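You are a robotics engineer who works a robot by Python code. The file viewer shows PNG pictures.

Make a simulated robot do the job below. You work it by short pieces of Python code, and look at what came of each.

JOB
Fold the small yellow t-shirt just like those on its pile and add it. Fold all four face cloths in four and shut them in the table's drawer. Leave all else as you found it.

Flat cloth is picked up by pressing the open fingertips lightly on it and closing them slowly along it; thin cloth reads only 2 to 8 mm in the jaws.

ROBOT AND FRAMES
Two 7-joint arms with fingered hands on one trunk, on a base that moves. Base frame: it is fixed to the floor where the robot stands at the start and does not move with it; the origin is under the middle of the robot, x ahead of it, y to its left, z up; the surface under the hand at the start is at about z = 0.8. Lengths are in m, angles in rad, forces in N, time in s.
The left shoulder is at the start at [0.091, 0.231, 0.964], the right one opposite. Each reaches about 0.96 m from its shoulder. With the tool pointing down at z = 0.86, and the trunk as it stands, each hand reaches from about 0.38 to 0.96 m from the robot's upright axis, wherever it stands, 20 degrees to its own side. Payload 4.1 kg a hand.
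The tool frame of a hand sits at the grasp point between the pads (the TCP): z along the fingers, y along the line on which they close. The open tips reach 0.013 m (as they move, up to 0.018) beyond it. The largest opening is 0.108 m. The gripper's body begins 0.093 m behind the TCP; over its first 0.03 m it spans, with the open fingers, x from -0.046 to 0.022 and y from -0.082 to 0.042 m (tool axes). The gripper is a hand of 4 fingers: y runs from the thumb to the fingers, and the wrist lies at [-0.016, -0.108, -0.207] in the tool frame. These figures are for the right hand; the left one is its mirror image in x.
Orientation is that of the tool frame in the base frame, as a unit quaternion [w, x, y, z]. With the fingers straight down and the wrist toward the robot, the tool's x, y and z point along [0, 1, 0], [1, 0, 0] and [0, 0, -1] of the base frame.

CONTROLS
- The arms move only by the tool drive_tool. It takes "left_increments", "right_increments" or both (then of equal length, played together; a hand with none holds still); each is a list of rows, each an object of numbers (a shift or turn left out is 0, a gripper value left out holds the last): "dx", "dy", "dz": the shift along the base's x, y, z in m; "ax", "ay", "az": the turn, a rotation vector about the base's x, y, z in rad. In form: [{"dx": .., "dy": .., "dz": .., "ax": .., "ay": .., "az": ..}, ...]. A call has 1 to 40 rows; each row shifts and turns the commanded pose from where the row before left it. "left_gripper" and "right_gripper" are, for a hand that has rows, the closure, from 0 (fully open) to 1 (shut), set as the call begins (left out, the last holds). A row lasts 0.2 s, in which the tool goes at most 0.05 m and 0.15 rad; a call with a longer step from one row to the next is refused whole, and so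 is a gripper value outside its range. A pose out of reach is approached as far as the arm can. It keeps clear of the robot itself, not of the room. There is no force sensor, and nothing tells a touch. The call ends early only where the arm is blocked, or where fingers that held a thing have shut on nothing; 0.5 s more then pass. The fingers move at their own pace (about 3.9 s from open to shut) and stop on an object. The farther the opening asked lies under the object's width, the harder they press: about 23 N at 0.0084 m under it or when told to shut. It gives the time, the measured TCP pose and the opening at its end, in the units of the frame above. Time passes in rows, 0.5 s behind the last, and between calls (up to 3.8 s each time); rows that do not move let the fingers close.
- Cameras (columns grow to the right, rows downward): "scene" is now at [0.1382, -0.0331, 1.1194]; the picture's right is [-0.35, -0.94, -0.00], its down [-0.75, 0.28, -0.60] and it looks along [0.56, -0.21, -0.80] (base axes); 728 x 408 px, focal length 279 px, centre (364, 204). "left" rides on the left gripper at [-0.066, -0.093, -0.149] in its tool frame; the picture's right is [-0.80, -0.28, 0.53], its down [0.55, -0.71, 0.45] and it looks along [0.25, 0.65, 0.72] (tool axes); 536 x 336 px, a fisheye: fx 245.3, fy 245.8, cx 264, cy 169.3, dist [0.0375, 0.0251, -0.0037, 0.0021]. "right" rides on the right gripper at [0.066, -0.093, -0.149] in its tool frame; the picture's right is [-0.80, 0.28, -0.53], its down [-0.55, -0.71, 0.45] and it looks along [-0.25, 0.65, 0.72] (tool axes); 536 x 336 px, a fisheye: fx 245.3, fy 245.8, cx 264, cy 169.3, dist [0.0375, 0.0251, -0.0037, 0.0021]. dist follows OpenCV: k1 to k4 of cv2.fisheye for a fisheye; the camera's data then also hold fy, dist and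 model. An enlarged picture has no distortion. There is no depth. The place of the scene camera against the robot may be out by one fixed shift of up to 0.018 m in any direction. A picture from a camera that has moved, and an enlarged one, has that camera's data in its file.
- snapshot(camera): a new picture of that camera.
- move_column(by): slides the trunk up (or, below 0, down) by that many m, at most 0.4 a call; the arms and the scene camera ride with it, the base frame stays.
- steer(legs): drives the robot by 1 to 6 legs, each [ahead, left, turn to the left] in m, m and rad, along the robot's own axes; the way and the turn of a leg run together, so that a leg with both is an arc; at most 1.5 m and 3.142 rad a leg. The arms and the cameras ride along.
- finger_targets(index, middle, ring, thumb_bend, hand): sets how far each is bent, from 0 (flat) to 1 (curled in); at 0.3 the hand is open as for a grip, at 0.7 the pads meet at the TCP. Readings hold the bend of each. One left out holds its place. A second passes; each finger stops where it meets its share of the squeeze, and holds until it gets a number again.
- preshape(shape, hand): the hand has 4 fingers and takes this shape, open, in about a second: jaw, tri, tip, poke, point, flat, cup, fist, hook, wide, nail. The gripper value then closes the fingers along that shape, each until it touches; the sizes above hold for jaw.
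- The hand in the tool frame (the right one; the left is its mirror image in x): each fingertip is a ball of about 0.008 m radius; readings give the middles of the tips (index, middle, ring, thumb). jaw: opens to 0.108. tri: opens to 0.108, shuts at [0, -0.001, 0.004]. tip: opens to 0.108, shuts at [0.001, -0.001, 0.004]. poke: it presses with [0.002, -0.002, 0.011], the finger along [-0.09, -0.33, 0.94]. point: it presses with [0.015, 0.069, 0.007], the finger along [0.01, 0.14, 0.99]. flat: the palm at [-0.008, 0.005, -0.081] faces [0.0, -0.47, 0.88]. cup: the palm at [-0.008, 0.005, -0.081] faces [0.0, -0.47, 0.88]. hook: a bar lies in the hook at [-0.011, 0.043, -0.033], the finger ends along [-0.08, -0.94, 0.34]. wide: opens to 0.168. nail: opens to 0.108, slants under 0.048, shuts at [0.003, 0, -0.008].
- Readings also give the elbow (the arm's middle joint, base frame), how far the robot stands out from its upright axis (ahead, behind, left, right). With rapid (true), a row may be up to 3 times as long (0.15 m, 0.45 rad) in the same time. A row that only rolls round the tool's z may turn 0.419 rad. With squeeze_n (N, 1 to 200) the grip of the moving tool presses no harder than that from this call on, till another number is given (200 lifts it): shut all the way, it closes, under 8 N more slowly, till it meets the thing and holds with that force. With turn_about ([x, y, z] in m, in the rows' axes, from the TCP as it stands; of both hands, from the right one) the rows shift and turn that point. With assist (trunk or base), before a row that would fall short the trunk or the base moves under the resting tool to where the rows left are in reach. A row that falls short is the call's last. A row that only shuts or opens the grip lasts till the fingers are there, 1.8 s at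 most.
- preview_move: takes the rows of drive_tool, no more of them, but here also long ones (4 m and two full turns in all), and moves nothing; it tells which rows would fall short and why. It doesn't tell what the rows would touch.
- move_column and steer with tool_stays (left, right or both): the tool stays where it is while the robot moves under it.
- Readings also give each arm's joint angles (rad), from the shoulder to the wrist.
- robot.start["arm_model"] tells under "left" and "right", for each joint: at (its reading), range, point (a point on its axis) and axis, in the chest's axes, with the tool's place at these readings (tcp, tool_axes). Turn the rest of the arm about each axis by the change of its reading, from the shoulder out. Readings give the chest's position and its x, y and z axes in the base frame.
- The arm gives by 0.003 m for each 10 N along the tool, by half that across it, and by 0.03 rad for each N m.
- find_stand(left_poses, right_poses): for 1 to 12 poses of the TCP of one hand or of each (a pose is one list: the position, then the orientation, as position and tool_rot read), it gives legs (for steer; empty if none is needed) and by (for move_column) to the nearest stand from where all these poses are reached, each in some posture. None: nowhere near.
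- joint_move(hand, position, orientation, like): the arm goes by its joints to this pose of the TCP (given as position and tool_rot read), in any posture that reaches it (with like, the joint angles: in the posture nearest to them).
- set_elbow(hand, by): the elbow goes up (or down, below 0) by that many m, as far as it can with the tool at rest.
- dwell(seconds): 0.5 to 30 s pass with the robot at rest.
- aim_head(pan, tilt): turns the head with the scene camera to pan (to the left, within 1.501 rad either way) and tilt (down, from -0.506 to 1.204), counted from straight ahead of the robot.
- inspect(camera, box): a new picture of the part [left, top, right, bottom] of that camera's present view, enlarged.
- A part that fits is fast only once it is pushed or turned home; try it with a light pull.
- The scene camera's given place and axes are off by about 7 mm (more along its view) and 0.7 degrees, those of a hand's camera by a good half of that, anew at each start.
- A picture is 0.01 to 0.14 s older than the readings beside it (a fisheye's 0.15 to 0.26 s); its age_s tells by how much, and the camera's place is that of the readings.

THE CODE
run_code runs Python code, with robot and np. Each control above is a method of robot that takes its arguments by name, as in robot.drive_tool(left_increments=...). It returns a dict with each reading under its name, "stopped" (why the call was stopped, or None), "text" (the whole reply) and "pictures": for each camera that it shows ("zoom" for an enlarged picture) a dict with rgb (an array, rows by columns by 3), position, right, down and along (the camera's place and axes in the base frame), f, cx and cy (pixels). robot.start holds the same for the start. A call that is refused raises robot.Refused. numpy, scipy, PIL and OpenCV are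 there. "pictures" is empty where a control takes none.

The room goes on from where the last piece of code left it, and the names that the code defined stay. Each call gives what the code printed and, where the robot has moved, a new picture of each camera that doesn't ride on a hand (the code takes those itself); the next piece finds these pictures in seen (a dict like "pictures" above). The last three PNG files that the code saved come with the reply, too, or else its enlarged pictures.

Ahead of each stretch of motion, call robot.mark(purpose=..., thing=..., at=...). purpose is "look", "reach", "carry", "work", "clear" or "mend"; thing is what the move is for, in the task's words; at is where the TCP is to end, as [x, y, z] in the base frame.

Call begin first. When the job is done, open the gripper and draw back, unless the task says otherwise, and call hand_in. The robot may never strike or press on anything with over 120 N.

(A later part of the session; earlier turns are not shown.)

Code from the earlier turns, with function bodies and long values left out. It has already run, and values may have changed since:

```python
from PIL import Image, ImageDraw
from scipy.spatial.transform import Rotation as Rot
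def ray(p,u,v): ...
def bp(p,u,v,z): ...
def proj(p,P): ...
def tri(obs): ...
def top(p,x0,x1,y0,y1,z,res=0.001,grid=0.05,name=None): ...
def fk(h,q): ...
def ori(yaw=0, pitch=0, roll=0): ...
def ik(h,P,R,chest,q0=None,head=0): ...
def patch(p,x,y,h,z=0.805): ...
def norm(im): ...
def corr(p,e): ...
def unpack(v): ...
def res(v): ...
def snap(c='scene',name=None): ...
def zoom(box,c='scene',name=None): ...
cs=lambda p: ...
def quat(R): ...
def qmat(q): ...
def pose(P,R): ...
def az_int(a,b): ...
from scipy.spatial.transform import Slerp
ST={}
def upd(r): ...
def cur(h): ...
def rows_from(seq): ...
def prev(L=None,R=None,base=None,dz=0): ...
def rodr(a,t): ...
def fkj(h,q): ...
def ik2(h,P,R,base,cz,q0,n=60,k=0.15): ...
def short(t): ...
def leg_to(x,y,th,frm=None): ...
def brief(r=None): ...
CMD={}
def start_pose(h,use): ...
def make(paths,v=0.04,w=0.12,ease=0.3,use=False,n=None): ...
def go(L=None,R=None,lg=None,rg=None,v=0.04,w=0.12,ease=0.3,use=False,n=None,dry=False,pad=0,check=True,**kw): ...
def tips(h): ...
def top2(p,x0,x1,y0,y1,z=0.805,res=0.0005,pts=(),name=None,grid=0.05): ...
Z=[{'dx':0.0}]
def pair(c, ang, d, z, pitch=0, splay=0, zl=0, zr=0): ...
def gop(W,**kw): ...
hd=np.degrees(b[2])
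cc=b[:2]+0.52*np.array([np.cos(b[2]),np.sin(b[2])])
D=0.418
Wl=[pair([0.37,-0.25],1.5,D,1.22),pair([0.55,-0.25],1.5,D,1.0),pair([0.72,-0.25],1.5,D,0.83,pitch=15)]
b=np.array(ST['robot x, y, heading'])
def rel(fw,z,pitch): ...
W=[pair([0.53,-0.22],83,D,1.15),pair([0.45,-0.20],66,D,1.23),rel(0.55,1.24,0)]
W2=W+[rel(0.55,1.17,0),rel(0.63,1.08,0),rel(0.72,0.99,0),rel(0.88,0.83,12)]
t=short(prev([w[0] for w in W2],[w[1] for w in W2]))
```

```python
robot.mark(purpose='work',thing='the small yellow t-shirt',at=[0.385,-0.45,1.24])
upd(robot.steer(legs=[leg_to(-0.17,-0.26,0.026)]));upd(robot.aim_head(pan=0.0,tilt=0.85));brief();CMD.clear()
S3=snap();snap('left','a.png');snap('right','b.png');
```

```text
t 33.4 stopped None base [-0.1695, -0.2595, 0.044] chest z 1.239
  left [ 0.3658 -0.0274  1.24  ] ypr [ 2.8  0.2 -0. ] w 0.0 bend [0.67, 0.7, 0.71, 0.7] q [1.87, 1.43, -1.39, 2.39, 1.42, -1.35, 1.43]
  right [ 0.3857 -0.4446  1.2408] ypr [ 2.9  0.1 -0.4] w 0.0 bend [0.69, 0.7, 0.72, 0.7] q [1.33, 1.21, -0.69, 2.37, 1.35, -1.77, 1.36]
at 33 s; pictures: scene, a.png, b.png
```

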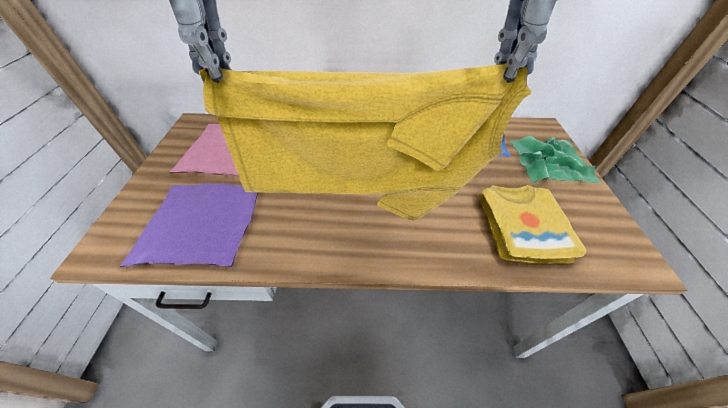

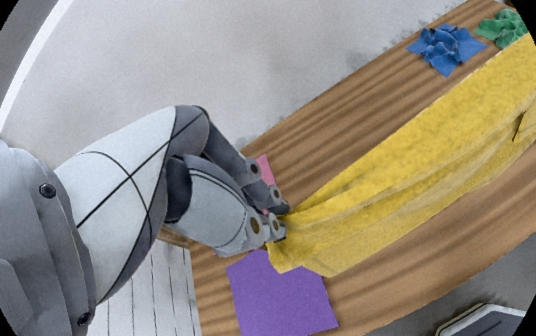

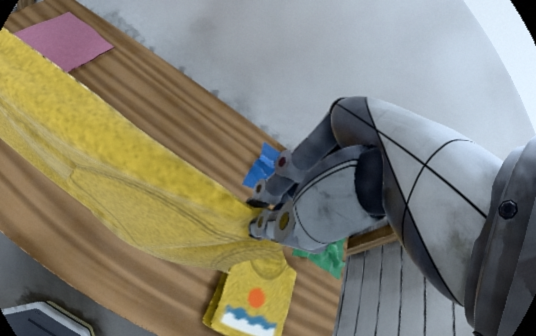

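```python
def bplane(p,u,v,P0,n):
    d=ray(p,u,v);o=np.array(p['position']);return o+d*((np.array(P0)-o)@n)/(d@n)
pl,pr=cur('left')[0],cur('right')[0];n=np.cross(pr-pl,[0,0,1]);n/=np.linalg.norm(n)
for nm,uv in [('flap hem corner',(205,113)),('flap mid',(300,121)),('flap armpit',(396,123)),('top mid',(364,72)),('hem corner',(244,191)),('armpit',(384,195)),('sleeve tip',(413,220)),('upper sleeve tip',(441,170)),('collar',(531,93))]:
    print(nm,bplane(S3,*uv,pl,n).round(3))
zd3=zoom([80,250,300,374],name='a.png');zoom([180,50,560,230],name='b.png');
```

```text
flap hem corner [0.364 0.018 1.171]
flap mid [ 0.371 -0.133  1.157]
flap armpit [ 0.378 -0.293  1.154]
top mid [ 0.376 -0.239  1.238]
hem corner [0.364 0.014 0.988]
armpit [ 0.378 -0.283  0.976]
sleeve tip [ 0.382 -0.358  0.887]
upper sleeve tip [ 0.383 -0.391  1.048]
collar [ 0.388 -0.495  1.207]
at 33 s; pictures: a.png, b.png
```

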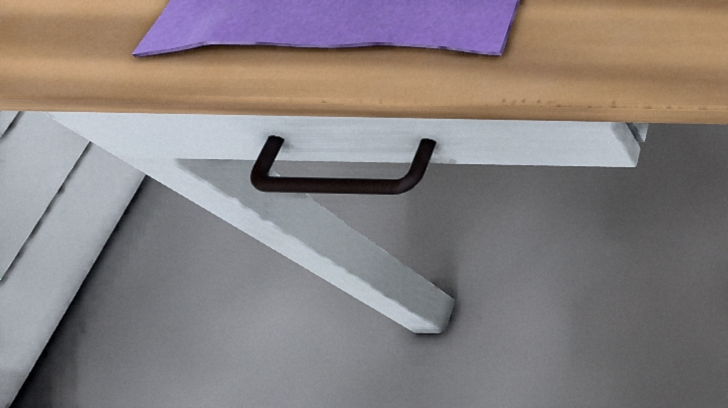

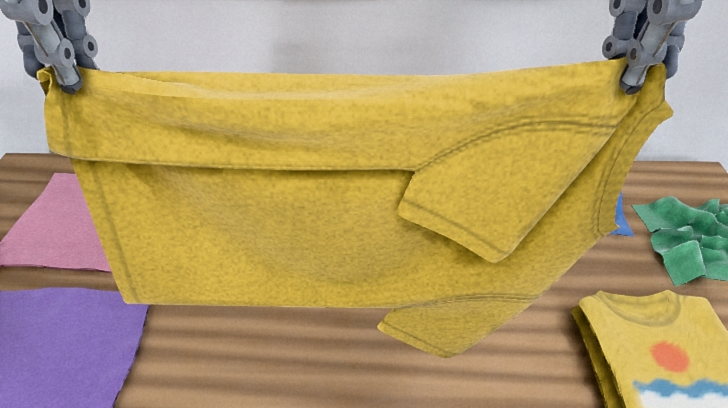

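```python
yc=-0.24
W=[pair([0.375,yc],2,D,1.17),pair([0.45,yc],1.8,D,1.09),pair([0.56,yc],1.6,D,0.985),pair([0.67,yc],1.5,D,0.875,pitch=7),pair([0.725,yc],1.5,D,0.829,pitch=12)]
robot.mark(purpose='work',thing='the small yellow t-shirt',at=W[-1][1][0].tolist())
gop(W,v=0.028,w=0.07);brief()
zoom([230,110,510,268],name='c.png');snap('left','a.png');snap('right','b.png');
```

```text
t 39.8 stopped None base [-0.1695, -0.2595, 0.044] chest z 1.2386
  left [ 0.7202 -0.0313  0.8289] ypr [ 1.5 12.2  0. ] w 0.0 bend [0.67, 0.7, 0.71, 0.7] q [1.18, 0.5, -1.61, 0.83, 0.61, -0.48, 1.34]
  right [ 0.7308 -0.4494  0.8286] ypr [ 1.6 11.8 -0.1] w 0.0 bend [0.69, 0.7, 0.72, 0.7] q [1.0, 0.49, -1.1, 0.86, 0.48, -0.63, 0.98]
at 40 s; pictures: scene, c.png, a.png, b.png
```

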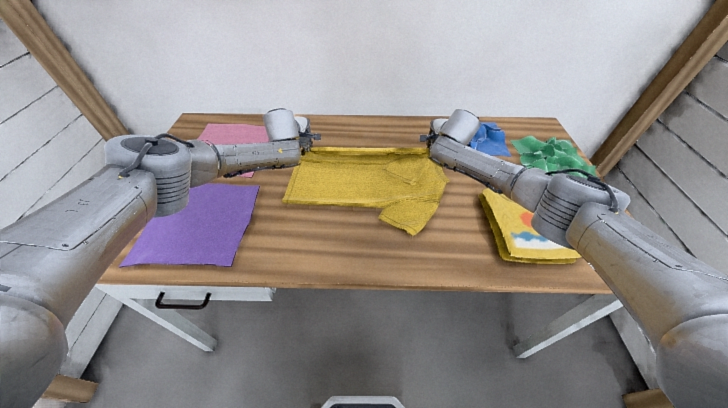

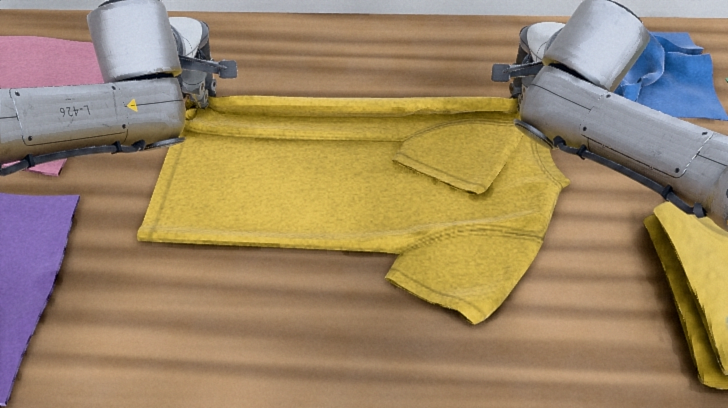

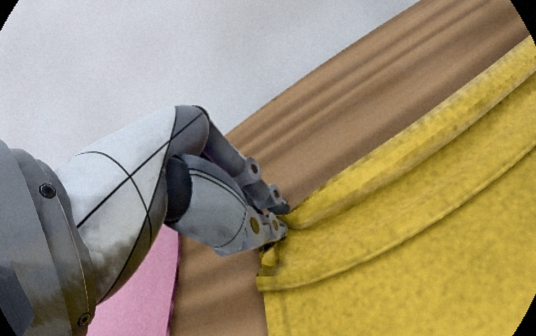

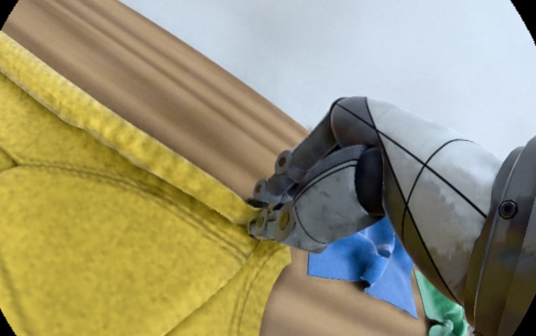

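```python
W=[pair([0.752,-0.235],1.5,D,0.822,pitch=16)]
robot.mark(purpose='work',thing='the small yellow t-shirt',at=W[-1][1][0].tolist())
gop(W,v=0.012,w=0.04)
robot.mark(purpose='clear',thing='the small yellow t-shirt',at=[0.77,-0.44,0.87])
upd(robot.drive_tool(left_increments=Z*4,right_increments=Z*4,left_gripper=0.74,right_gripper=0.74))
gop([pair([0.765,-0.235],1.5,D,0.835,pitch=16),pair([0.768,-0.235],1.5,D,0.875,pitch=10)],v=0.015);brief()
zoom([230,110,510,268],name='c.png');snap('left','a.png');snap('right','b.png');
```

```text
Traceback (most recent call last):
  File "code28", line 7, in <module>
    gop([pair([0.765,-0.235],1.5,D,0.835,pitch=16),pair([0.768,-0.235],1.5,D,0.875,pitch=10)],v=0.015);brief()
    ~~~^^^^^^^^^^^^^^^^^^^^^^^^^^^^^^^^^^^^^^^^^^^^^^^^^^^^^^^^^^^^^^^^^^^^^^^^^^^^^^^^^^^^^^^^^^^^^^^
  File "code21", line 6, in gop
    def gop(W,**kw): return go(L=[w[0] for w in W],R=[w[1] for w in W],**kw)
                            ~~^^^^^^^^^^^^^^^^^^^^^^^^^^^^^^^^^^^^^^^^^^^^^^
  File "code16", line 38, in go
    if 'every row is in reach' not in t: raise RuntimeError(t)
                                         ^^^^^^^^^^^^^^^^^^^^^
RuntimeError: left hand would fall short: row 4 (row 4: the arm is stretched; short by 0.013 m and 0.035 rad; the last pose is in reach with the trunk moved by -0.05 m; with assist the robot looks for a place from which the rows are in reach)
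at 43 s; pictures: scene
```

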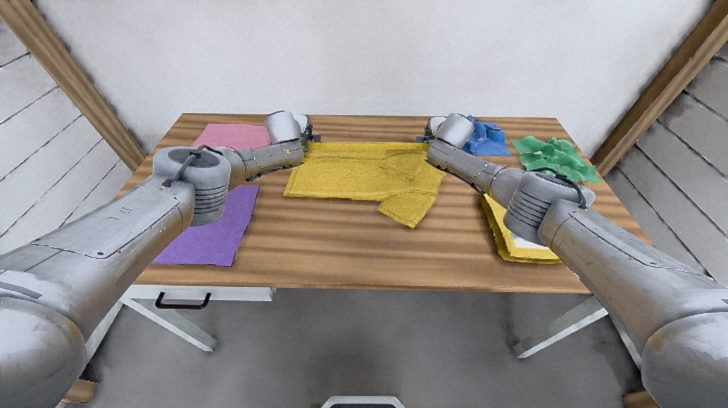

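```python
gop([pair([0.762,-0.235],1.5,D,0.838,pitch=18),pair([0.755,-0.235],1.5,D,0.885,pitch=16),pair([0.66,-0.22],1.5,D+0.03,0.93,pitch=5)],v=0.03);brief()
zz=zoom([230,110,510,268],name='c.png');La=snap('left','a.png');Ra=snap('right')
top2(zz,0.3,0.82,-0.58,0.1,name='b.png',res=0.0007);
```

```text
t 46.3 stopped None base [-0.1695, -0.2595, 0.044] chest z 1.2394
  left [0.6529 0.0042 0.9291] ypr [1.6 5.1 0.2] w 0.0291 bend [0.6, 0.6, 0.6, 0.59] q [1.35, 0.85, -1.66, 1.39, 0.81, -0.72, 1.31]
  right [ 0.6667 -0.4437  0.9295] ypr [1.7 5.3 0. ] w 0.0297 bend [0.6, 0.59, 0.6, 0.59] q [1.04, 0.73, -1.07, 1.39, 0.64, -1.03, 1.02]
at 46 s; pictures: scene, c.png, a.png, b.png
```

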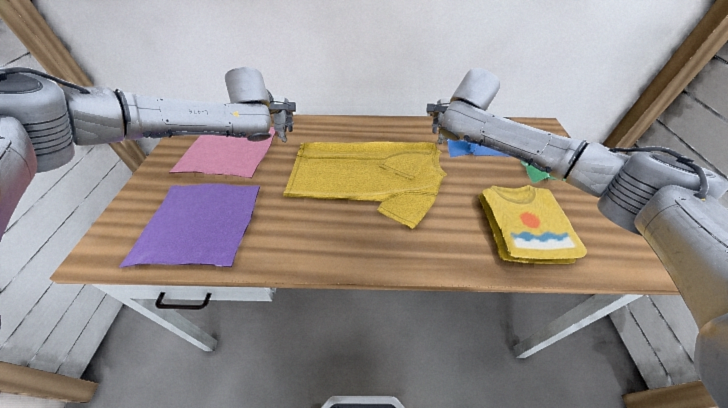

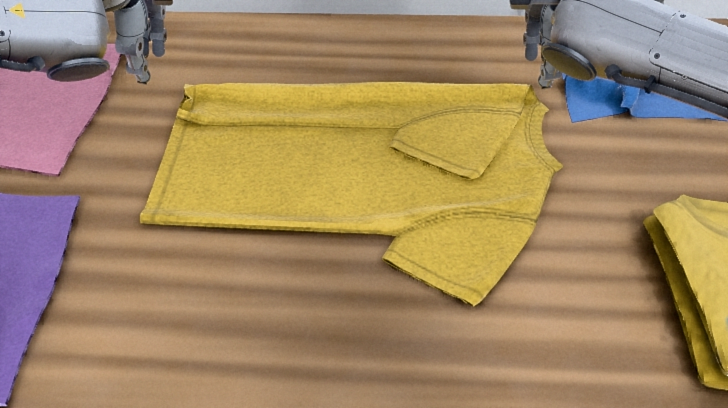

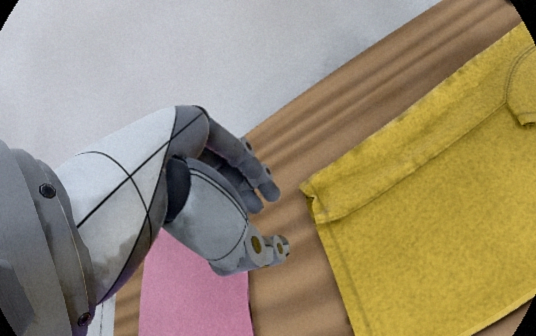

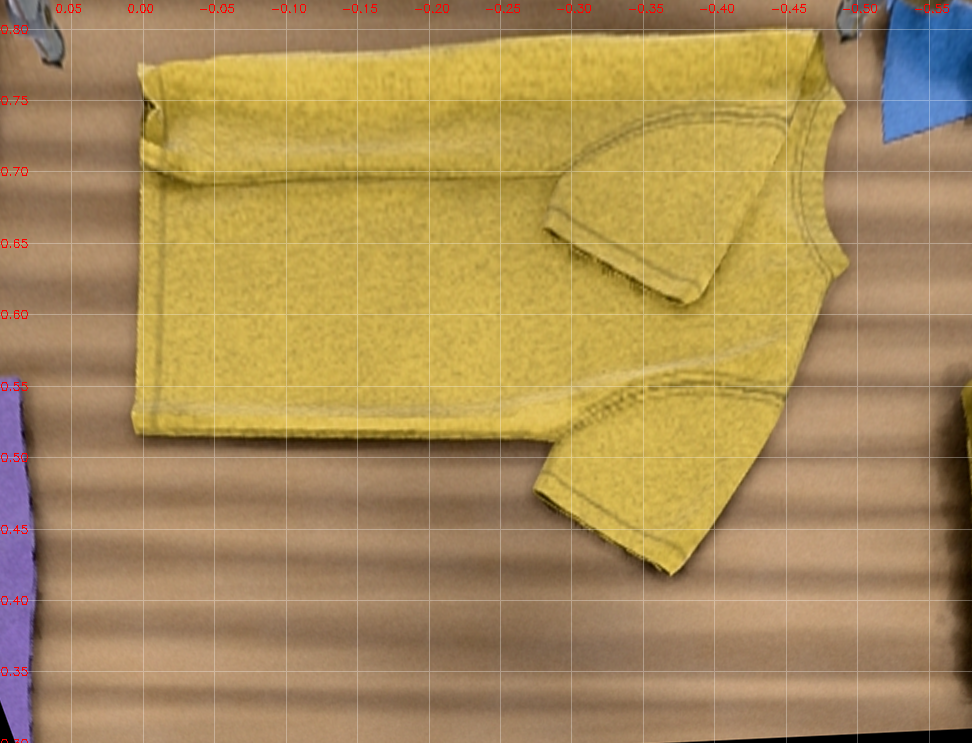

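```python
zoom([272,135,372,205],name='a.png');zoom([355,165,455,235],name='b.png');zoom([270,150,400,280],'left',name='c.png');
```

```text
at 46 s; pictures: a.png, b.png, c.png
```

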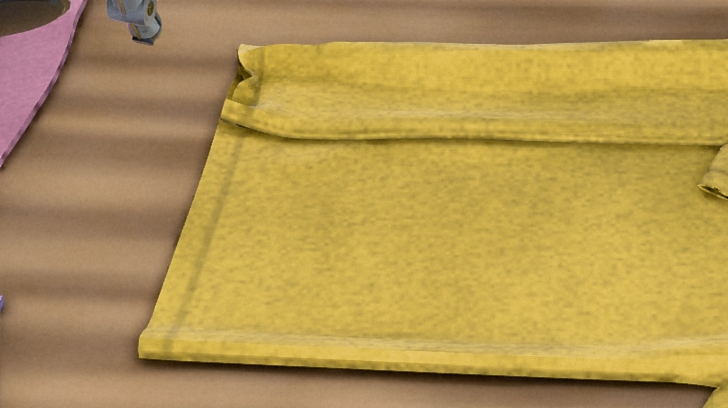

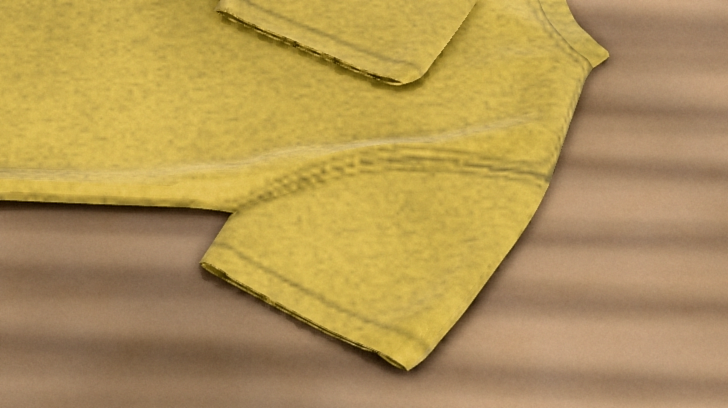

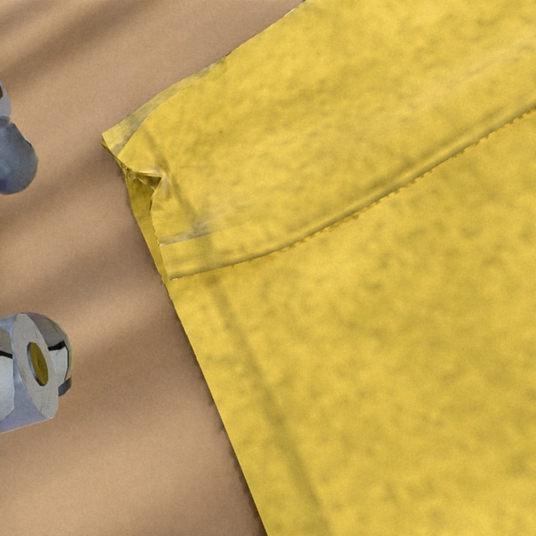

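```python
def clo(w): return float(1-w/0.108)
def touch_close(hands=('left','right'),n=None):
    a={}
    for h in hands: a[h+'_increments']=Z*(n or 1);a[h+'_gripper']=1
    return upd(robot.drive_tool(**a))
PL=np.array([0.521,-0.02]);PR=np.array([0.434,-0.360])
robot.mark(purpose='reach',thing='the small yellow t-shirt',at=[*PR,0.811])
go(L=[([0.54,-0.018,0.875],ori(1.5)),([*PL,0.83],ori(1.5))],R=[([0.46,-0.368,0.875],ori(1.5)),([*PR,0.83],ori(1.5))],lg=clo(0.036),rg=clo(0.040),v=0.035)
brief()
La=snap('left');Ra=snap('right')
top2(La,0.42,0.82,-0.25,0.1,pts=tips('left'),name='a.png');top2(Ra,0.35,0.75,-0.5,-0.1,pts=tips('right'),name='b.png');Image.fromarray(La['rgb']).save('c.png')
```

```text
t 48.9 stopped None base [-0.1695, -0.2595, 0.044] chest z 1.2388
  left [ 0.5202 -0.0205  0.8301] ypr [ 1.3 -0.  -0.2] w 0.036 bend [0.57, 0.57, 0.57, 0.57] q [1.14, 0.93, -1.65, 1.73, 0.52, -0.87, 1.57]
  right [ 0.4333 -0.3596  0.83  ] ypr [ 1.8 -0.2  0.2] w 0.0402 bend [0.55, 0.55, 0.55, 0.55] q [0.74, 0.74, -1.2, 2.0, 0.3, -1.39, 1.43]
at 49 s; pictures: scene, a.png, b.png, c.png
```

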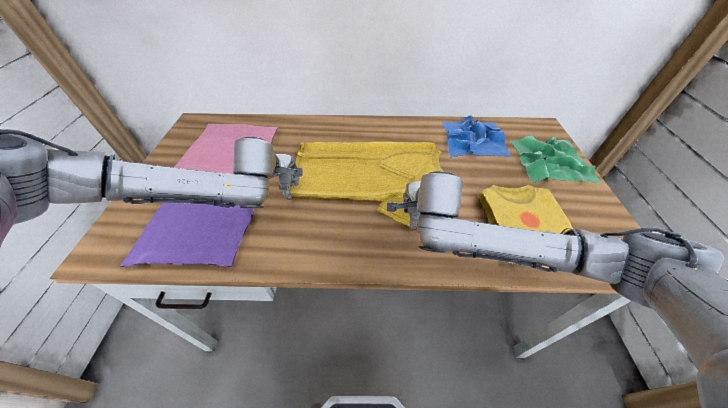

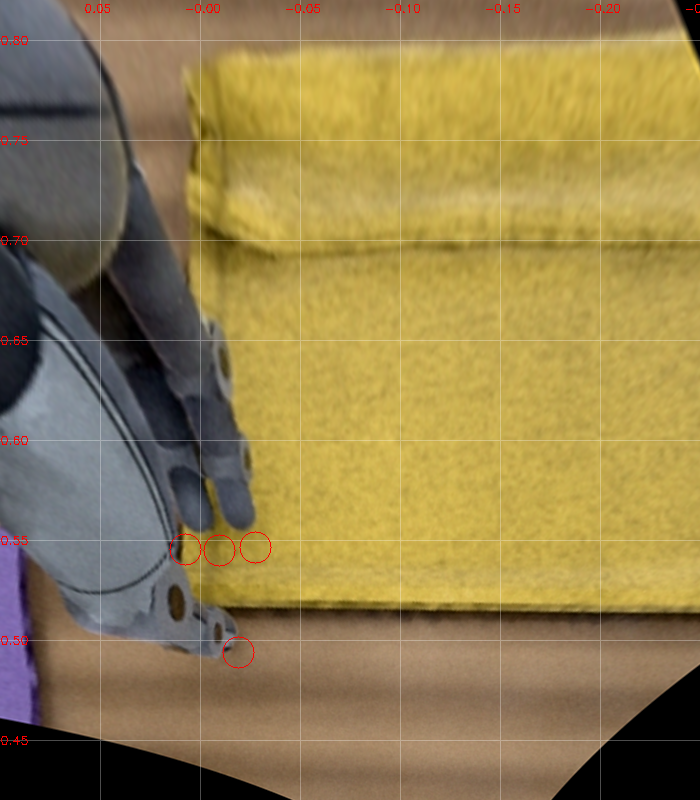

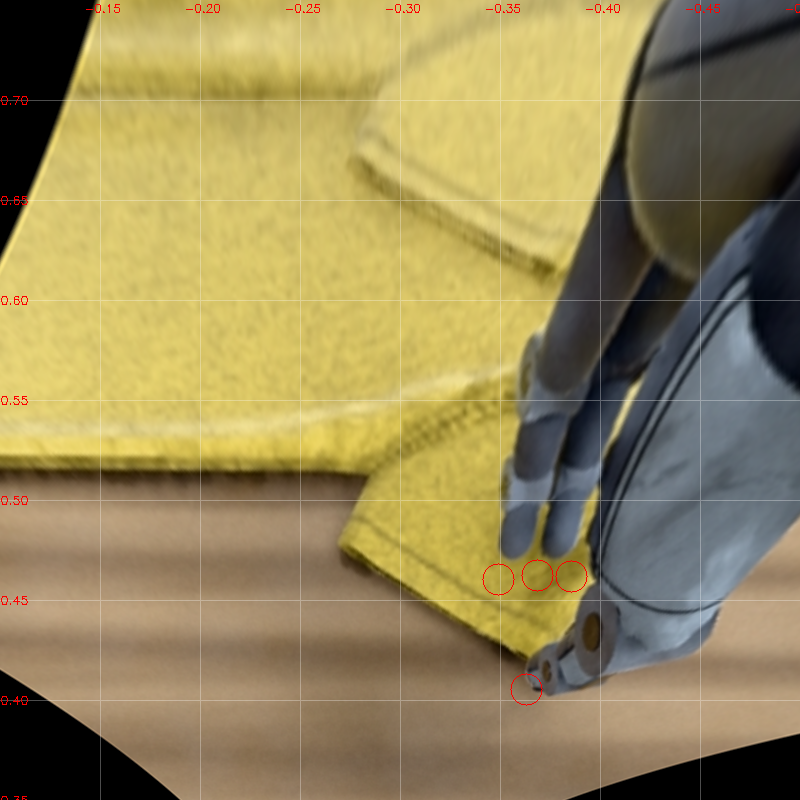

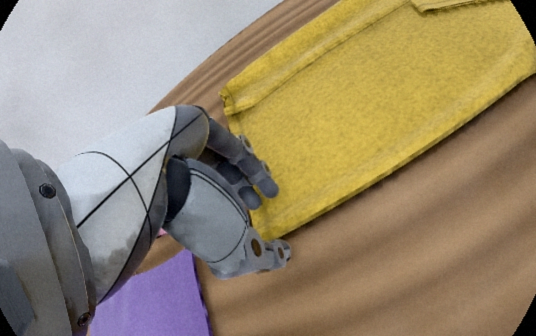

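```python
PL=np.array([0.523,-0.02]);PR=np.array([0.436,-0.360])
go(L=[([*PL,0.811],ori(1.5))],R=[([*PR,0.811],ori(1.5))],v=0.008);brief()
robot.mark(purpose='work',thing='the small yellow t-shirt',at=[*PR,0.812])
touch_close();brief()
zoom([190,130,370,300],'left','a.png');zoom([170,130,350,300],'right','b.png');zz=zoom([230,110,510,268]);top2(zz,0.35,0.82,-0.58,0.1,name='c.png',res=0.0007);
```

```text
t 50.0 stopped None base [-0.1695, -0.2595, 0.044] chest z 1.2383
  left [ 0.5233 -0.0199  0.8138] ypr [ 1.5  0.2 -0.3] w 0.0363 bend [0.57, 0.57, 0.57, 0.57] q [1.12, 0.9, -1.67, 1.68, 0.49, -0.84, 1.58]
  right [ 0.4359 -0.3596  0.814 ] ypr [1.3 0.1 0.1] w 0.0402 bend [0.56, 0.56, 0.55, 0.55] q [0.72, 0.72, -1.21, 1.96, 0.27, -1.36, 1.43]
t 53.0 stopped None base [-0.1695, -0.2595, 0.044] chest z 1.2381
  left [ 0.5234 -0.0206  0.8148] ypr [ 1.3  0.2 -0.3] w 0.0 bend [0.7, 0.71, 0.72, 0.7] q [1.13, 0.9, -1.67, 1.68, 0.5, -0.84, 1.58]
  right [ 0.4366 -0.3608  0.8143] ypr [ 1.3  0.2 -0. ] w 0.0 bend [0.7, 0.71, 0.72, 0.7] q [0.72, 0.72, -1.21, 1.96, 0.26, -1.36, 1.43]
at 54 s; pictures: scene, a.png, b.png, c.png
```

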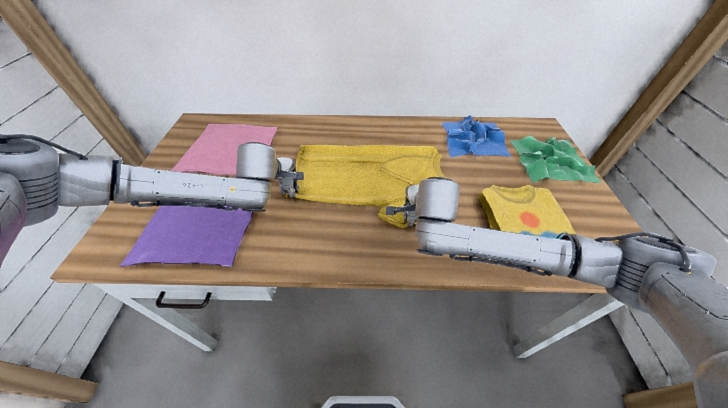

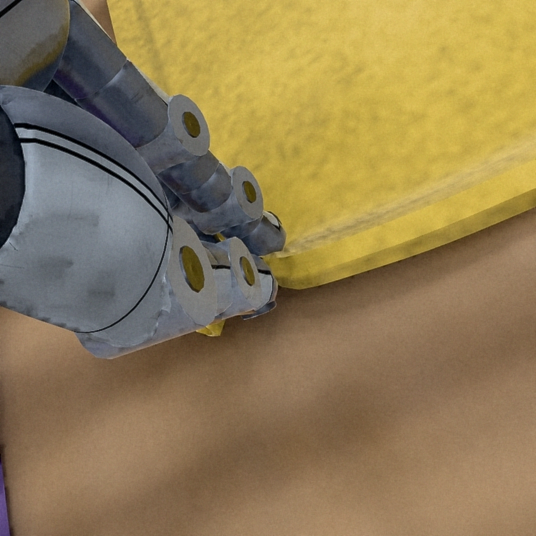

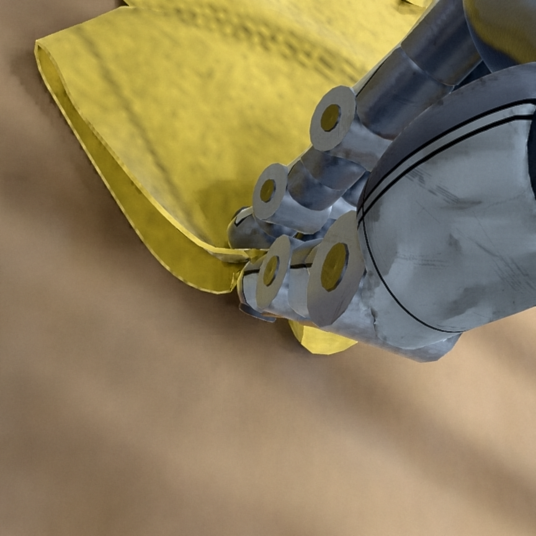

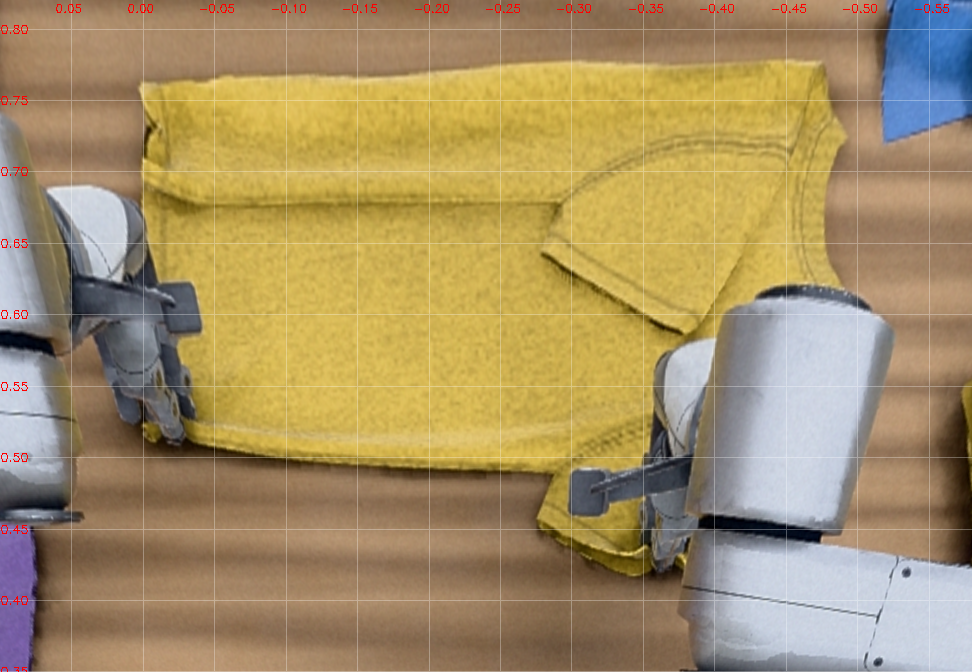

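```python
def arc(P0,P1,z0,z1,hh,R0,R1=None,n=6):
    P0=np.array(P0,float);P1=np.array(P1,float);R1=R0 if R1 is None else R1
    sl=Slerp([0,1],Rot.from_matrix([R0,R1]));out=[]
    for t in np.linspace(0,1,n+1)[1:]:
        s=0.35*t+0.65*(1-np.cos(np.pi*t))/2
        out.append((np.r_[P0+(P1-P0)*s,z0+(z1-z0)*t+hh*np.sin(np.pi*t)],sl(t).as_matrix()))
    return out
WL=arc(PL,[0.615,-0.018],0.815,0.826,0.04,ori(1.5),ori(1.5,12));WR=arc(PR,[0.703,-0.356],0.815,0.836,0.11,ori(1.5),ori(1.5,14))
robot.mark(purpose='work',thing='the small yellow t-shirt',at=WR[-1][0].tolist())
go(L=WL,R=WR,v=0.025);brief()
snap('left','a.png');snap('right','b.png');zz=zoom([230,110,510,268]);top2(zz,0.45,0.82,-0.58,0.1,z=0.81,name='c.png',res=0.0007);
```

```text
t 57.6 stopped None base [-0.1695, -0.2595, 0.044] chest z 1.2391
  left [ 0.6149 -0.0171  0.823 ] ypr [ 1.7 11.9  0.1] w 0.0 bend [0.7, 0.7, 0.72, 0.7] q [1.08, 0.78, -1.59, 1.4, 0.28, -0.72, 1.64]
  right [ 0.7027 -0.3547  0.8321] ypr [ 1.6 13.8 -0.4] w 0.0 bend [0.7, 0.71, 0.72, 0.7] q [1.0, 0.42, -1.18, 0.99, 0.28, -0.77, 1.24]
at 58 s; pictures: scene, a.png, b.png, c.png
```

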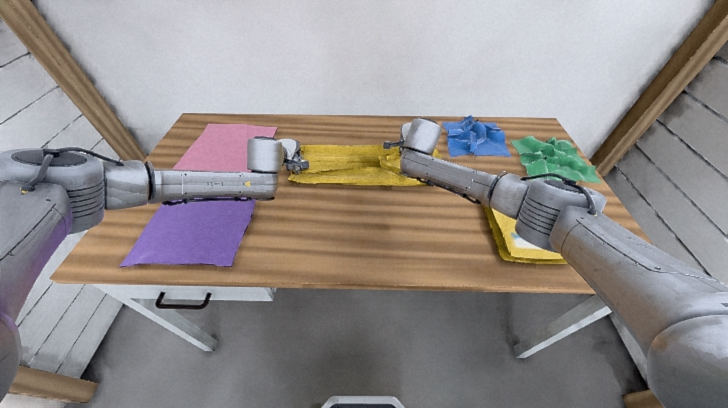

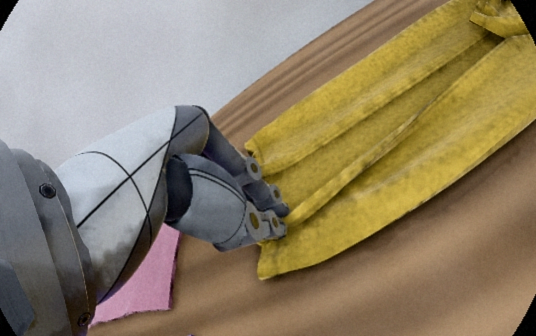

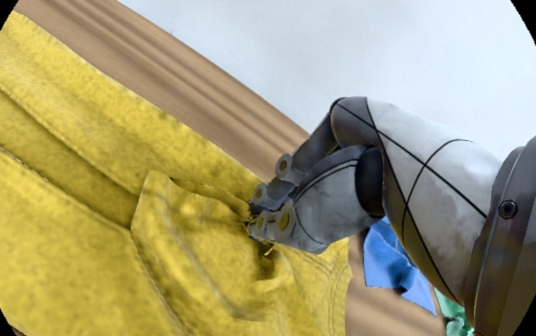

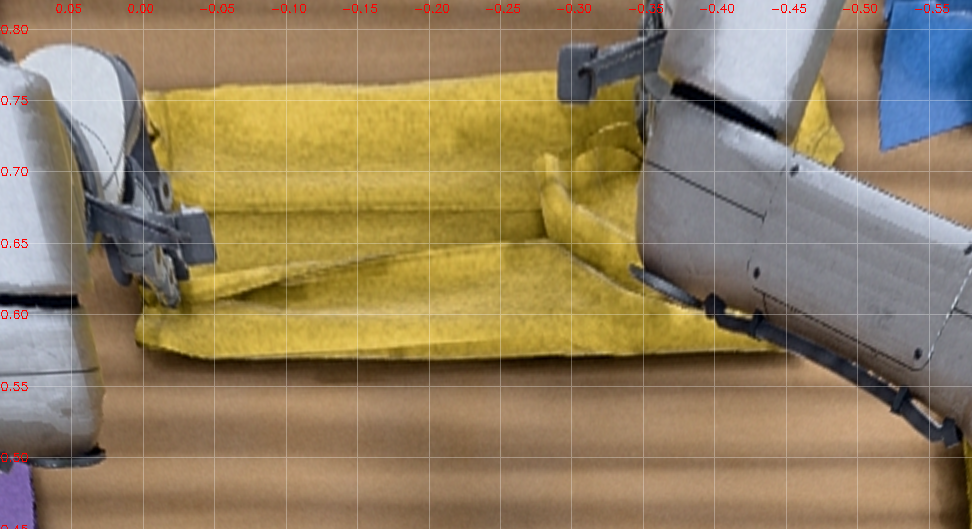

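```python
robot.mark(purpose='clear',thing='the small yellow t-shirt',at=[0.70,-0.42,0.95])
go(L=[([0.627,-0.018,0.828],ori(1.5,14))],R=[([0.716,-0.356,0.837],ori(1.5,16))],lg=clo(0.028),rg=clo(0.028),n=5,ease=0)
go(L=[([0.655,-0.018,0.833],ori(1.5,14)),([0.668,-0.018,0.87],ori(1.5,12)),([0.64,0.02,0.95],ori(1.5,5))],R=[([0.742,-0.356,0.843],ori(1.5,17)),([0.748,-0.358,0.88],ori(1.5,16)),([0.69,-0.46,0.96],ori(1.5,5))],v=0.025);brief()
snap('left','a.png');zz=zoom([250,110,490,245],name='b.png');top2(zz,0.45,0.82,-0.58,0.1,z=0.81,name='c.png',res=0.0007);
```

```text
t 63.2 stopped None base [-0.1695, -0.2595, 0.044] chest z 1.2399
  left [0.6398 0.0192 0.9513] ypr [1.4 4.9 0.1] w 0.0285 bend [0.59, 0.59, 0.6, 0.59] q [1.39, 0.92, -1.69, 1.48, 0.84, -0.72, 1.31]
  right [ 0.6893 -0.4603  0.9598] ypr [ 1.4  5.1 -0.5] w 0.0297 bend [0.6, 0.6, 0.6, 0.59] q [1.11, 0.74, -1.09, 1.31, 0.73, -1.01, 0.95]
at 63 s; pictures: scene, a.png, b.png, c.png
```

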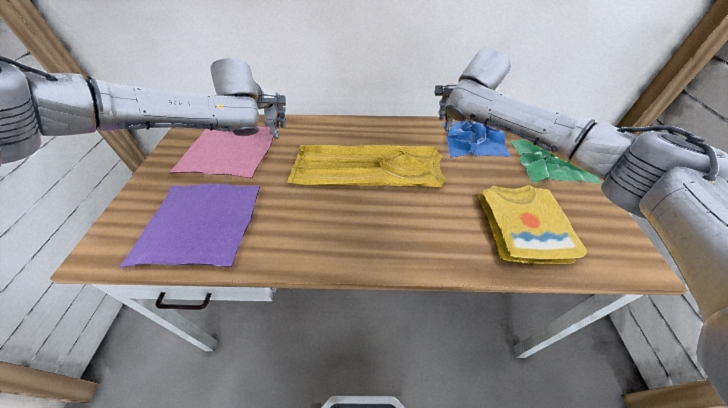

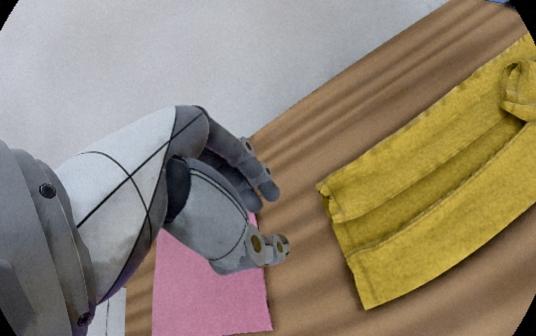

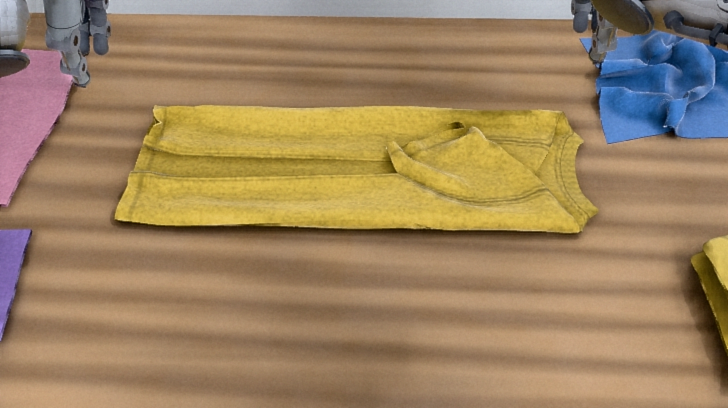

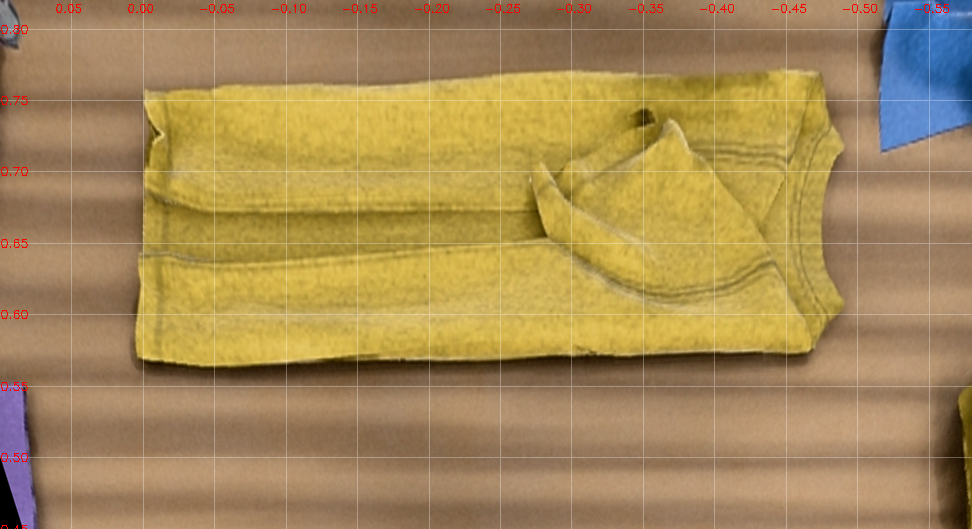

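```python
S4=snap()
for uv in [(612,322),(636,365),(112,322),(92,362),(625,400),(97,390)]: print(uv,bp(S4,*uv,0).round(2))
for base,dz in [((0.03,-0.35,0.4),0),((0.05,-0.40,0.55),0),((0.05,-0.45,0.65),0),((0.05,-0.35,0.55),0),((0.05,-0.40,0.55),-0.08),((0.05,-0.5,0.6),-0.08)]:
    bx,by,bh=ST['robot x, y, heading']
    L=[([0.56,0.02,0.93],ori(-45)),([0.592,-0.018,0.815],ori(-90)),([0.596,-0.24,0.97],ori(-90)),([0.60,-0.46,0.83],ori(-90)),([0.56,-0.3,0.95],ori(0)),([0.59,-0.26,0.815],ori(76)),([0.59,-0.30,1.1],ori(76))]
    R=[([0.72,-0.2,0.93],ori(60)),([0.735,-0.018,0.815],ori(90)),([0.74,-0.24,0.97],ori(90)),([0.748,-0.46,0.83],ori(90)),([0.75,-0.35,0.95],ori(95)),([0.745,-0.26,0.815],ori(104)),([0.745,-0.30,1.1],ori(104))]
    print(base,dz,'L',short(prev(L,None,base,dz))[:150],'\n     R',short(prev(None,R,base,dz))[:150])
```

```text
(612, 322) [ 0.48 -1.47  0.  ]
(636, 365) [ 0.29 -1.47 -0.  ]
(112, 322) [0.37 0.99 0.  ]
(92, 362) [0.19 0.97 0.  ]
(625, 400) [ 0.16 -1.35  0.  ]
(97, 390) [0.09 0.88 0.  ]
(0.03, -0.35, 0.4) 0 L left hand would fall short: row 7 (row 7: the arm would meet the other arm; short by 0.141 m and 0.0 rad; another posture of the arm reaches the last  
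     R every row is in reach
(0.05, -0.4, 0.55) 0 L every row is in reach 
     R every row is in reach
(0.05, -0.45, 0.65) 0 L left hand would fall short: row 2 (row 2: the arm is stretched; short by 0.005 m and 0.035 rad; another posture of the arm reaches the last pose; with 
     R every row is in reach
(0.05, -0.35, 0.55) 0 L left hand would fall short: row 4, 7 (row 4: the arm would meet the robot's body; short by 0.02 m and 0.0 rad; the last pose is in reach with the trun 
     R every row is in reach
(0.05, -0.4, 0.55) -0.08 L every row is in reach 
     R every row is in reach
(0.05, -0.5, 0.6) -0.08 L every row is in reach 
     R every row is in reach
at 63 s; pictures: scene
```

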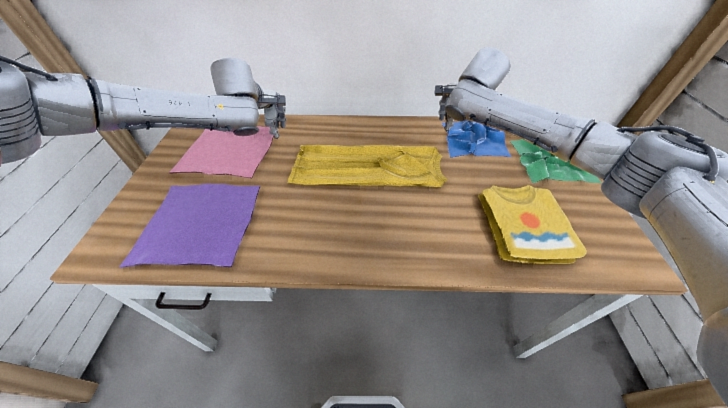

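```python
base=(0.03,-0.40,0.55)
L=[([0.57,0.08,0.91],ori(-40)),([0.592,-0.018,0.815],ori(-90)),([0.596,-0.24,0.97],ori(-90)),([0.60,-0.46,0.83],ori(-90)),([0.56,-0.3,0.95],ori(0)),([0.59,-0.26,0.815],ori(76)),([0.59,-0.30,1.1],ori(76))]
R=[([0.78,-0.12,0.91],ori(60)),([0.735,-0.018,0.815],ori(90)),([0.74,-0.24,0.97],ori(90)),([0.748,-0.46,0.83],ori(90)),([0.78,-0.35,0.95],ori(95)),([0.745,-0.26,0.815],ori(104)),([0.745,-0.30,1.1],ori(104))]
print(short(prev(L,R,base,0)))
print(short(prev(L,R,(0.05,-0.40,0.55),0)))
```

```text
every row is in reach
every row is in reach
at 63 s; pictures: scene
```

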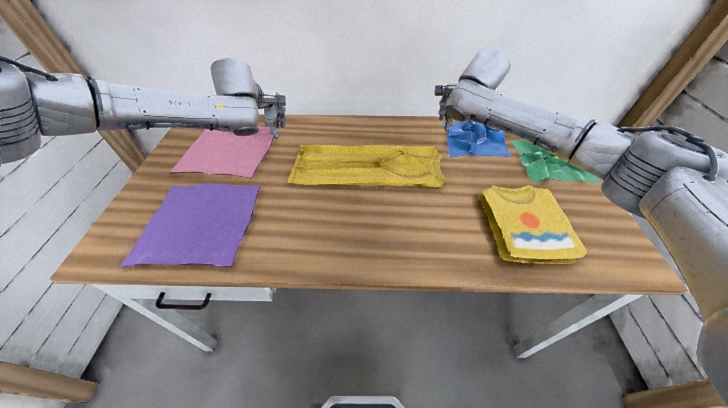

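```python
PL=np.array([0.594,-0.011]);PR=np.array([0.731,-0.014])
robot.mark(purpose='reach',thing='the small yellow t-shirt',at=[*PR,0.835])
upd(robot.steer(legs=[leg_to(0.035,-0.40,0.55)]));brief();CMD.clear()
S5=snap();top2(S5,0.45,0.82,-0.58,0.1,z=0.81,name='c.png',res=0.0007)
go(L=[([0.59,0.05,0.90],ori(-55)),([*PL,0.835],ori(-89))],R=[([0.77,-0.06,0.90],ori(72)),([*PR,0.835],ori(91))],lg=clo(0.036),rg=clo(0.036),w=0.135);brief()
La=snap('left');Ra=snap('right')
top2(La,0.5,0.82,-0.25,0.1,z=0.81,pts=tips('left'),name='a.png');top2(Ra,0.5,0.82,-0.25,0.1,z=0.81,pts=tips('right'),name='b.png');
```

```text
t 65.7 stopped None base [0.0382, -0.4023, 0.545] chest z 1.2399
  left [0.6087 0.2364 0.9511] ypr [30.4  5.   0.1] w 0.0285 bend [0.59, 0.59, 0.6, 0.59] q [1.39, 0.92, -1.69, 1.47, 0.84, -0.72, 1.31]
  right [ 0.8835 -0.1599  0.9603] ypr [30.2  5.1 -0.4] w 0.0297 bend [0.6, 0.6, 0.6, 0.59] q [1.11, 0.74, -1.09, 1.32, 0.73, -1.01, 0.95]
t 70.4 stopped None base [0.0382, -0.4023, 0.545] chest z 1.2415
  left [ 0.5948 -0.0113  0.8349] ypr [-89.2  -0.   -0.3] w 0.0354 bend [0.57, 0.57, 0.57, 0.57] q [1.27, 0.42, -1.32, 0.93, 2.08, -1.26, -1.53]
  right [ 0.7315 -0.0133  0.8345] ypr [91.   0.3  0.1] w 0.0366 bend [0.57, 0.57, 0.57, 0.56] q [1.16, 0.38, -1.12, 0.93, 1.48, -0.82, -0.43]
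at 70 s; pictures: scene, c.png, a.png, b.png
```

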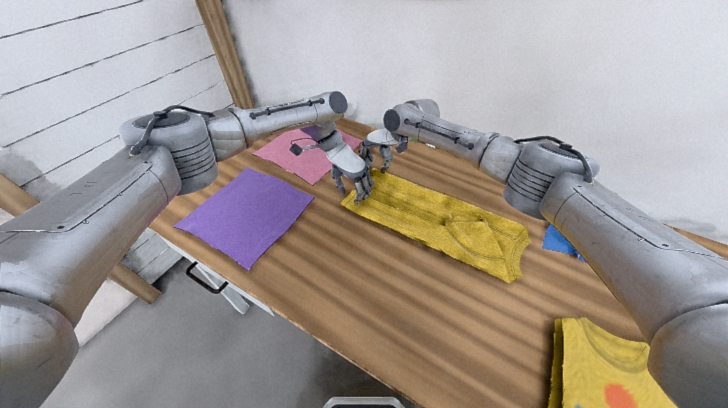

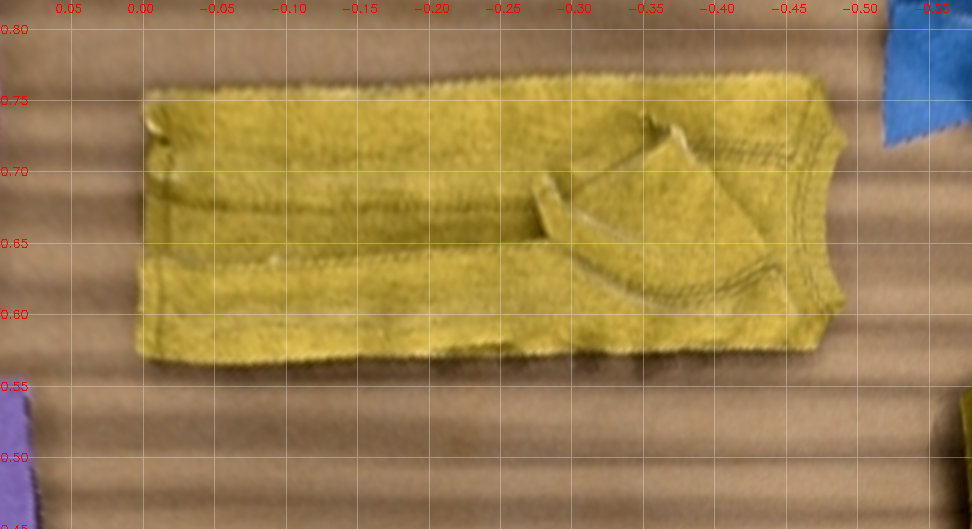

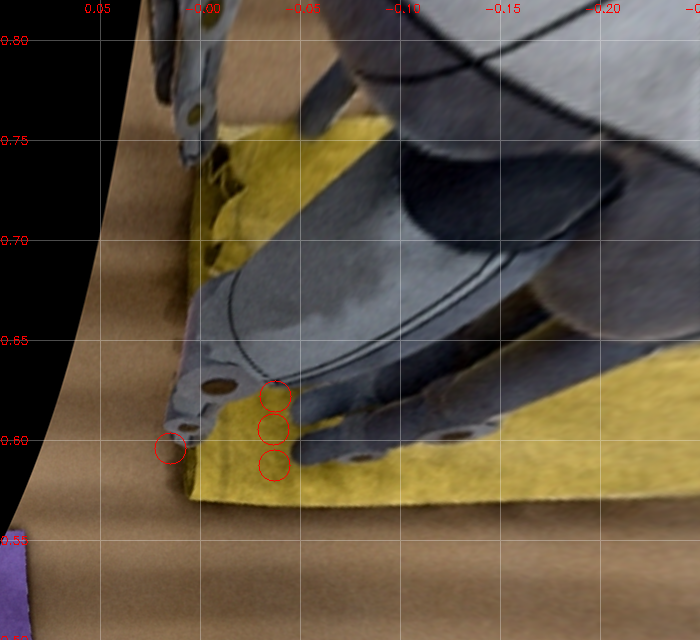

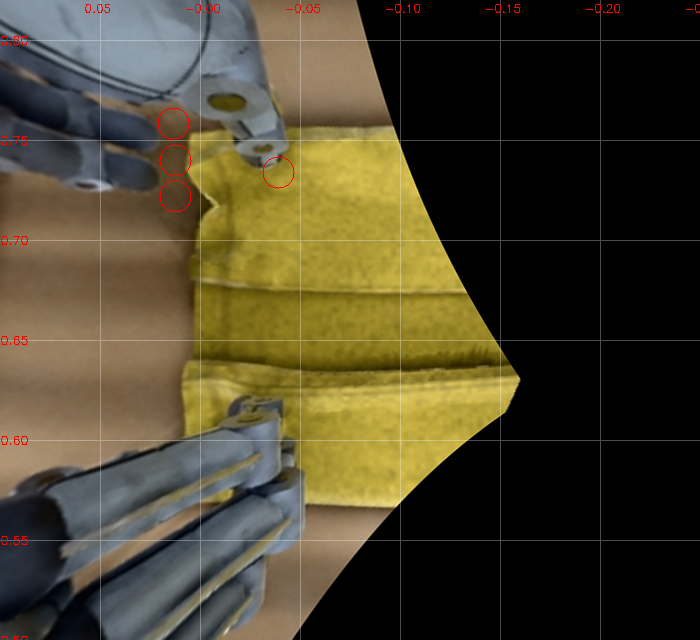

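```python
PL=np.array([0.594,-0.009]);PR=np.array([0.729,-0.011])
go(L=[([*PL,0.811],ori(-89))],R=[([*PR,0.811],ori(91))],v=0.009);brief()
robot.mark(purpose='work',thing='the small yellow t-shirt',at=[0.74,-0.45,0.835])
touch_close()
go(L=[([*(PL+[0,-0.004]),0.84],ori(-89)),([*(PL+[0.001,-0.04]),0.895],ori(-89))],R=[([*(PR+[0,-0.004]),0.84],ori(91)),([*(PR+[0.001,-0.04]),0.895],ori(91))],v=0.025);brief()
snap('left','a.png');snap('right','b.png');zoom([290,110,560,300],name='c.png');
```

```text
t 71.7 stopped None base [0.0382, -0.4024, 0.545] chest z 1.2405
  left [ 0.5942 -0.0099  0.815 ] ypr [-88.9   0.3   0.3] w 0.0357 bend [0.57, 0.57, 0.57, 0.57] q [1.26, 0.39, -1.34, 0.87, 2.11, -1.25, -1.58]
  right [ 0.7294 -0.011   0.8157] ypr [91.1 -0.3 -0.3] w 0.0372 bend [0.57, 0.57, 0.57, 0.55] q [1.15, 0.33, -1.12, 0.85, 1.48, -0.8, -0.49]
t 76.4 stopped None base [0.0382, -0.4023, 0.545] chest z 1.2399
  left [ 0.5949 -0.0474  0.8908] ypr [-88.7   0.    0.1] w 0.0021 bend [0.64, 0.69, 0.7, 0.7] q [1.35, 0.5, -1.34, 1.17, 2.11, -1.2, -1.34]
  right [ 0.7298 -0.0507  0.8912] ypr [91.1  0.1  0.1] w 0.0 bend [0.71, 0.72, 0.72, 0.66] q [1.16, 0.57, -1.13, 1.24, 1.44, -0.86, -0.26]
at 76 s; pictures: scene, a.png, b.png, c.png
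```

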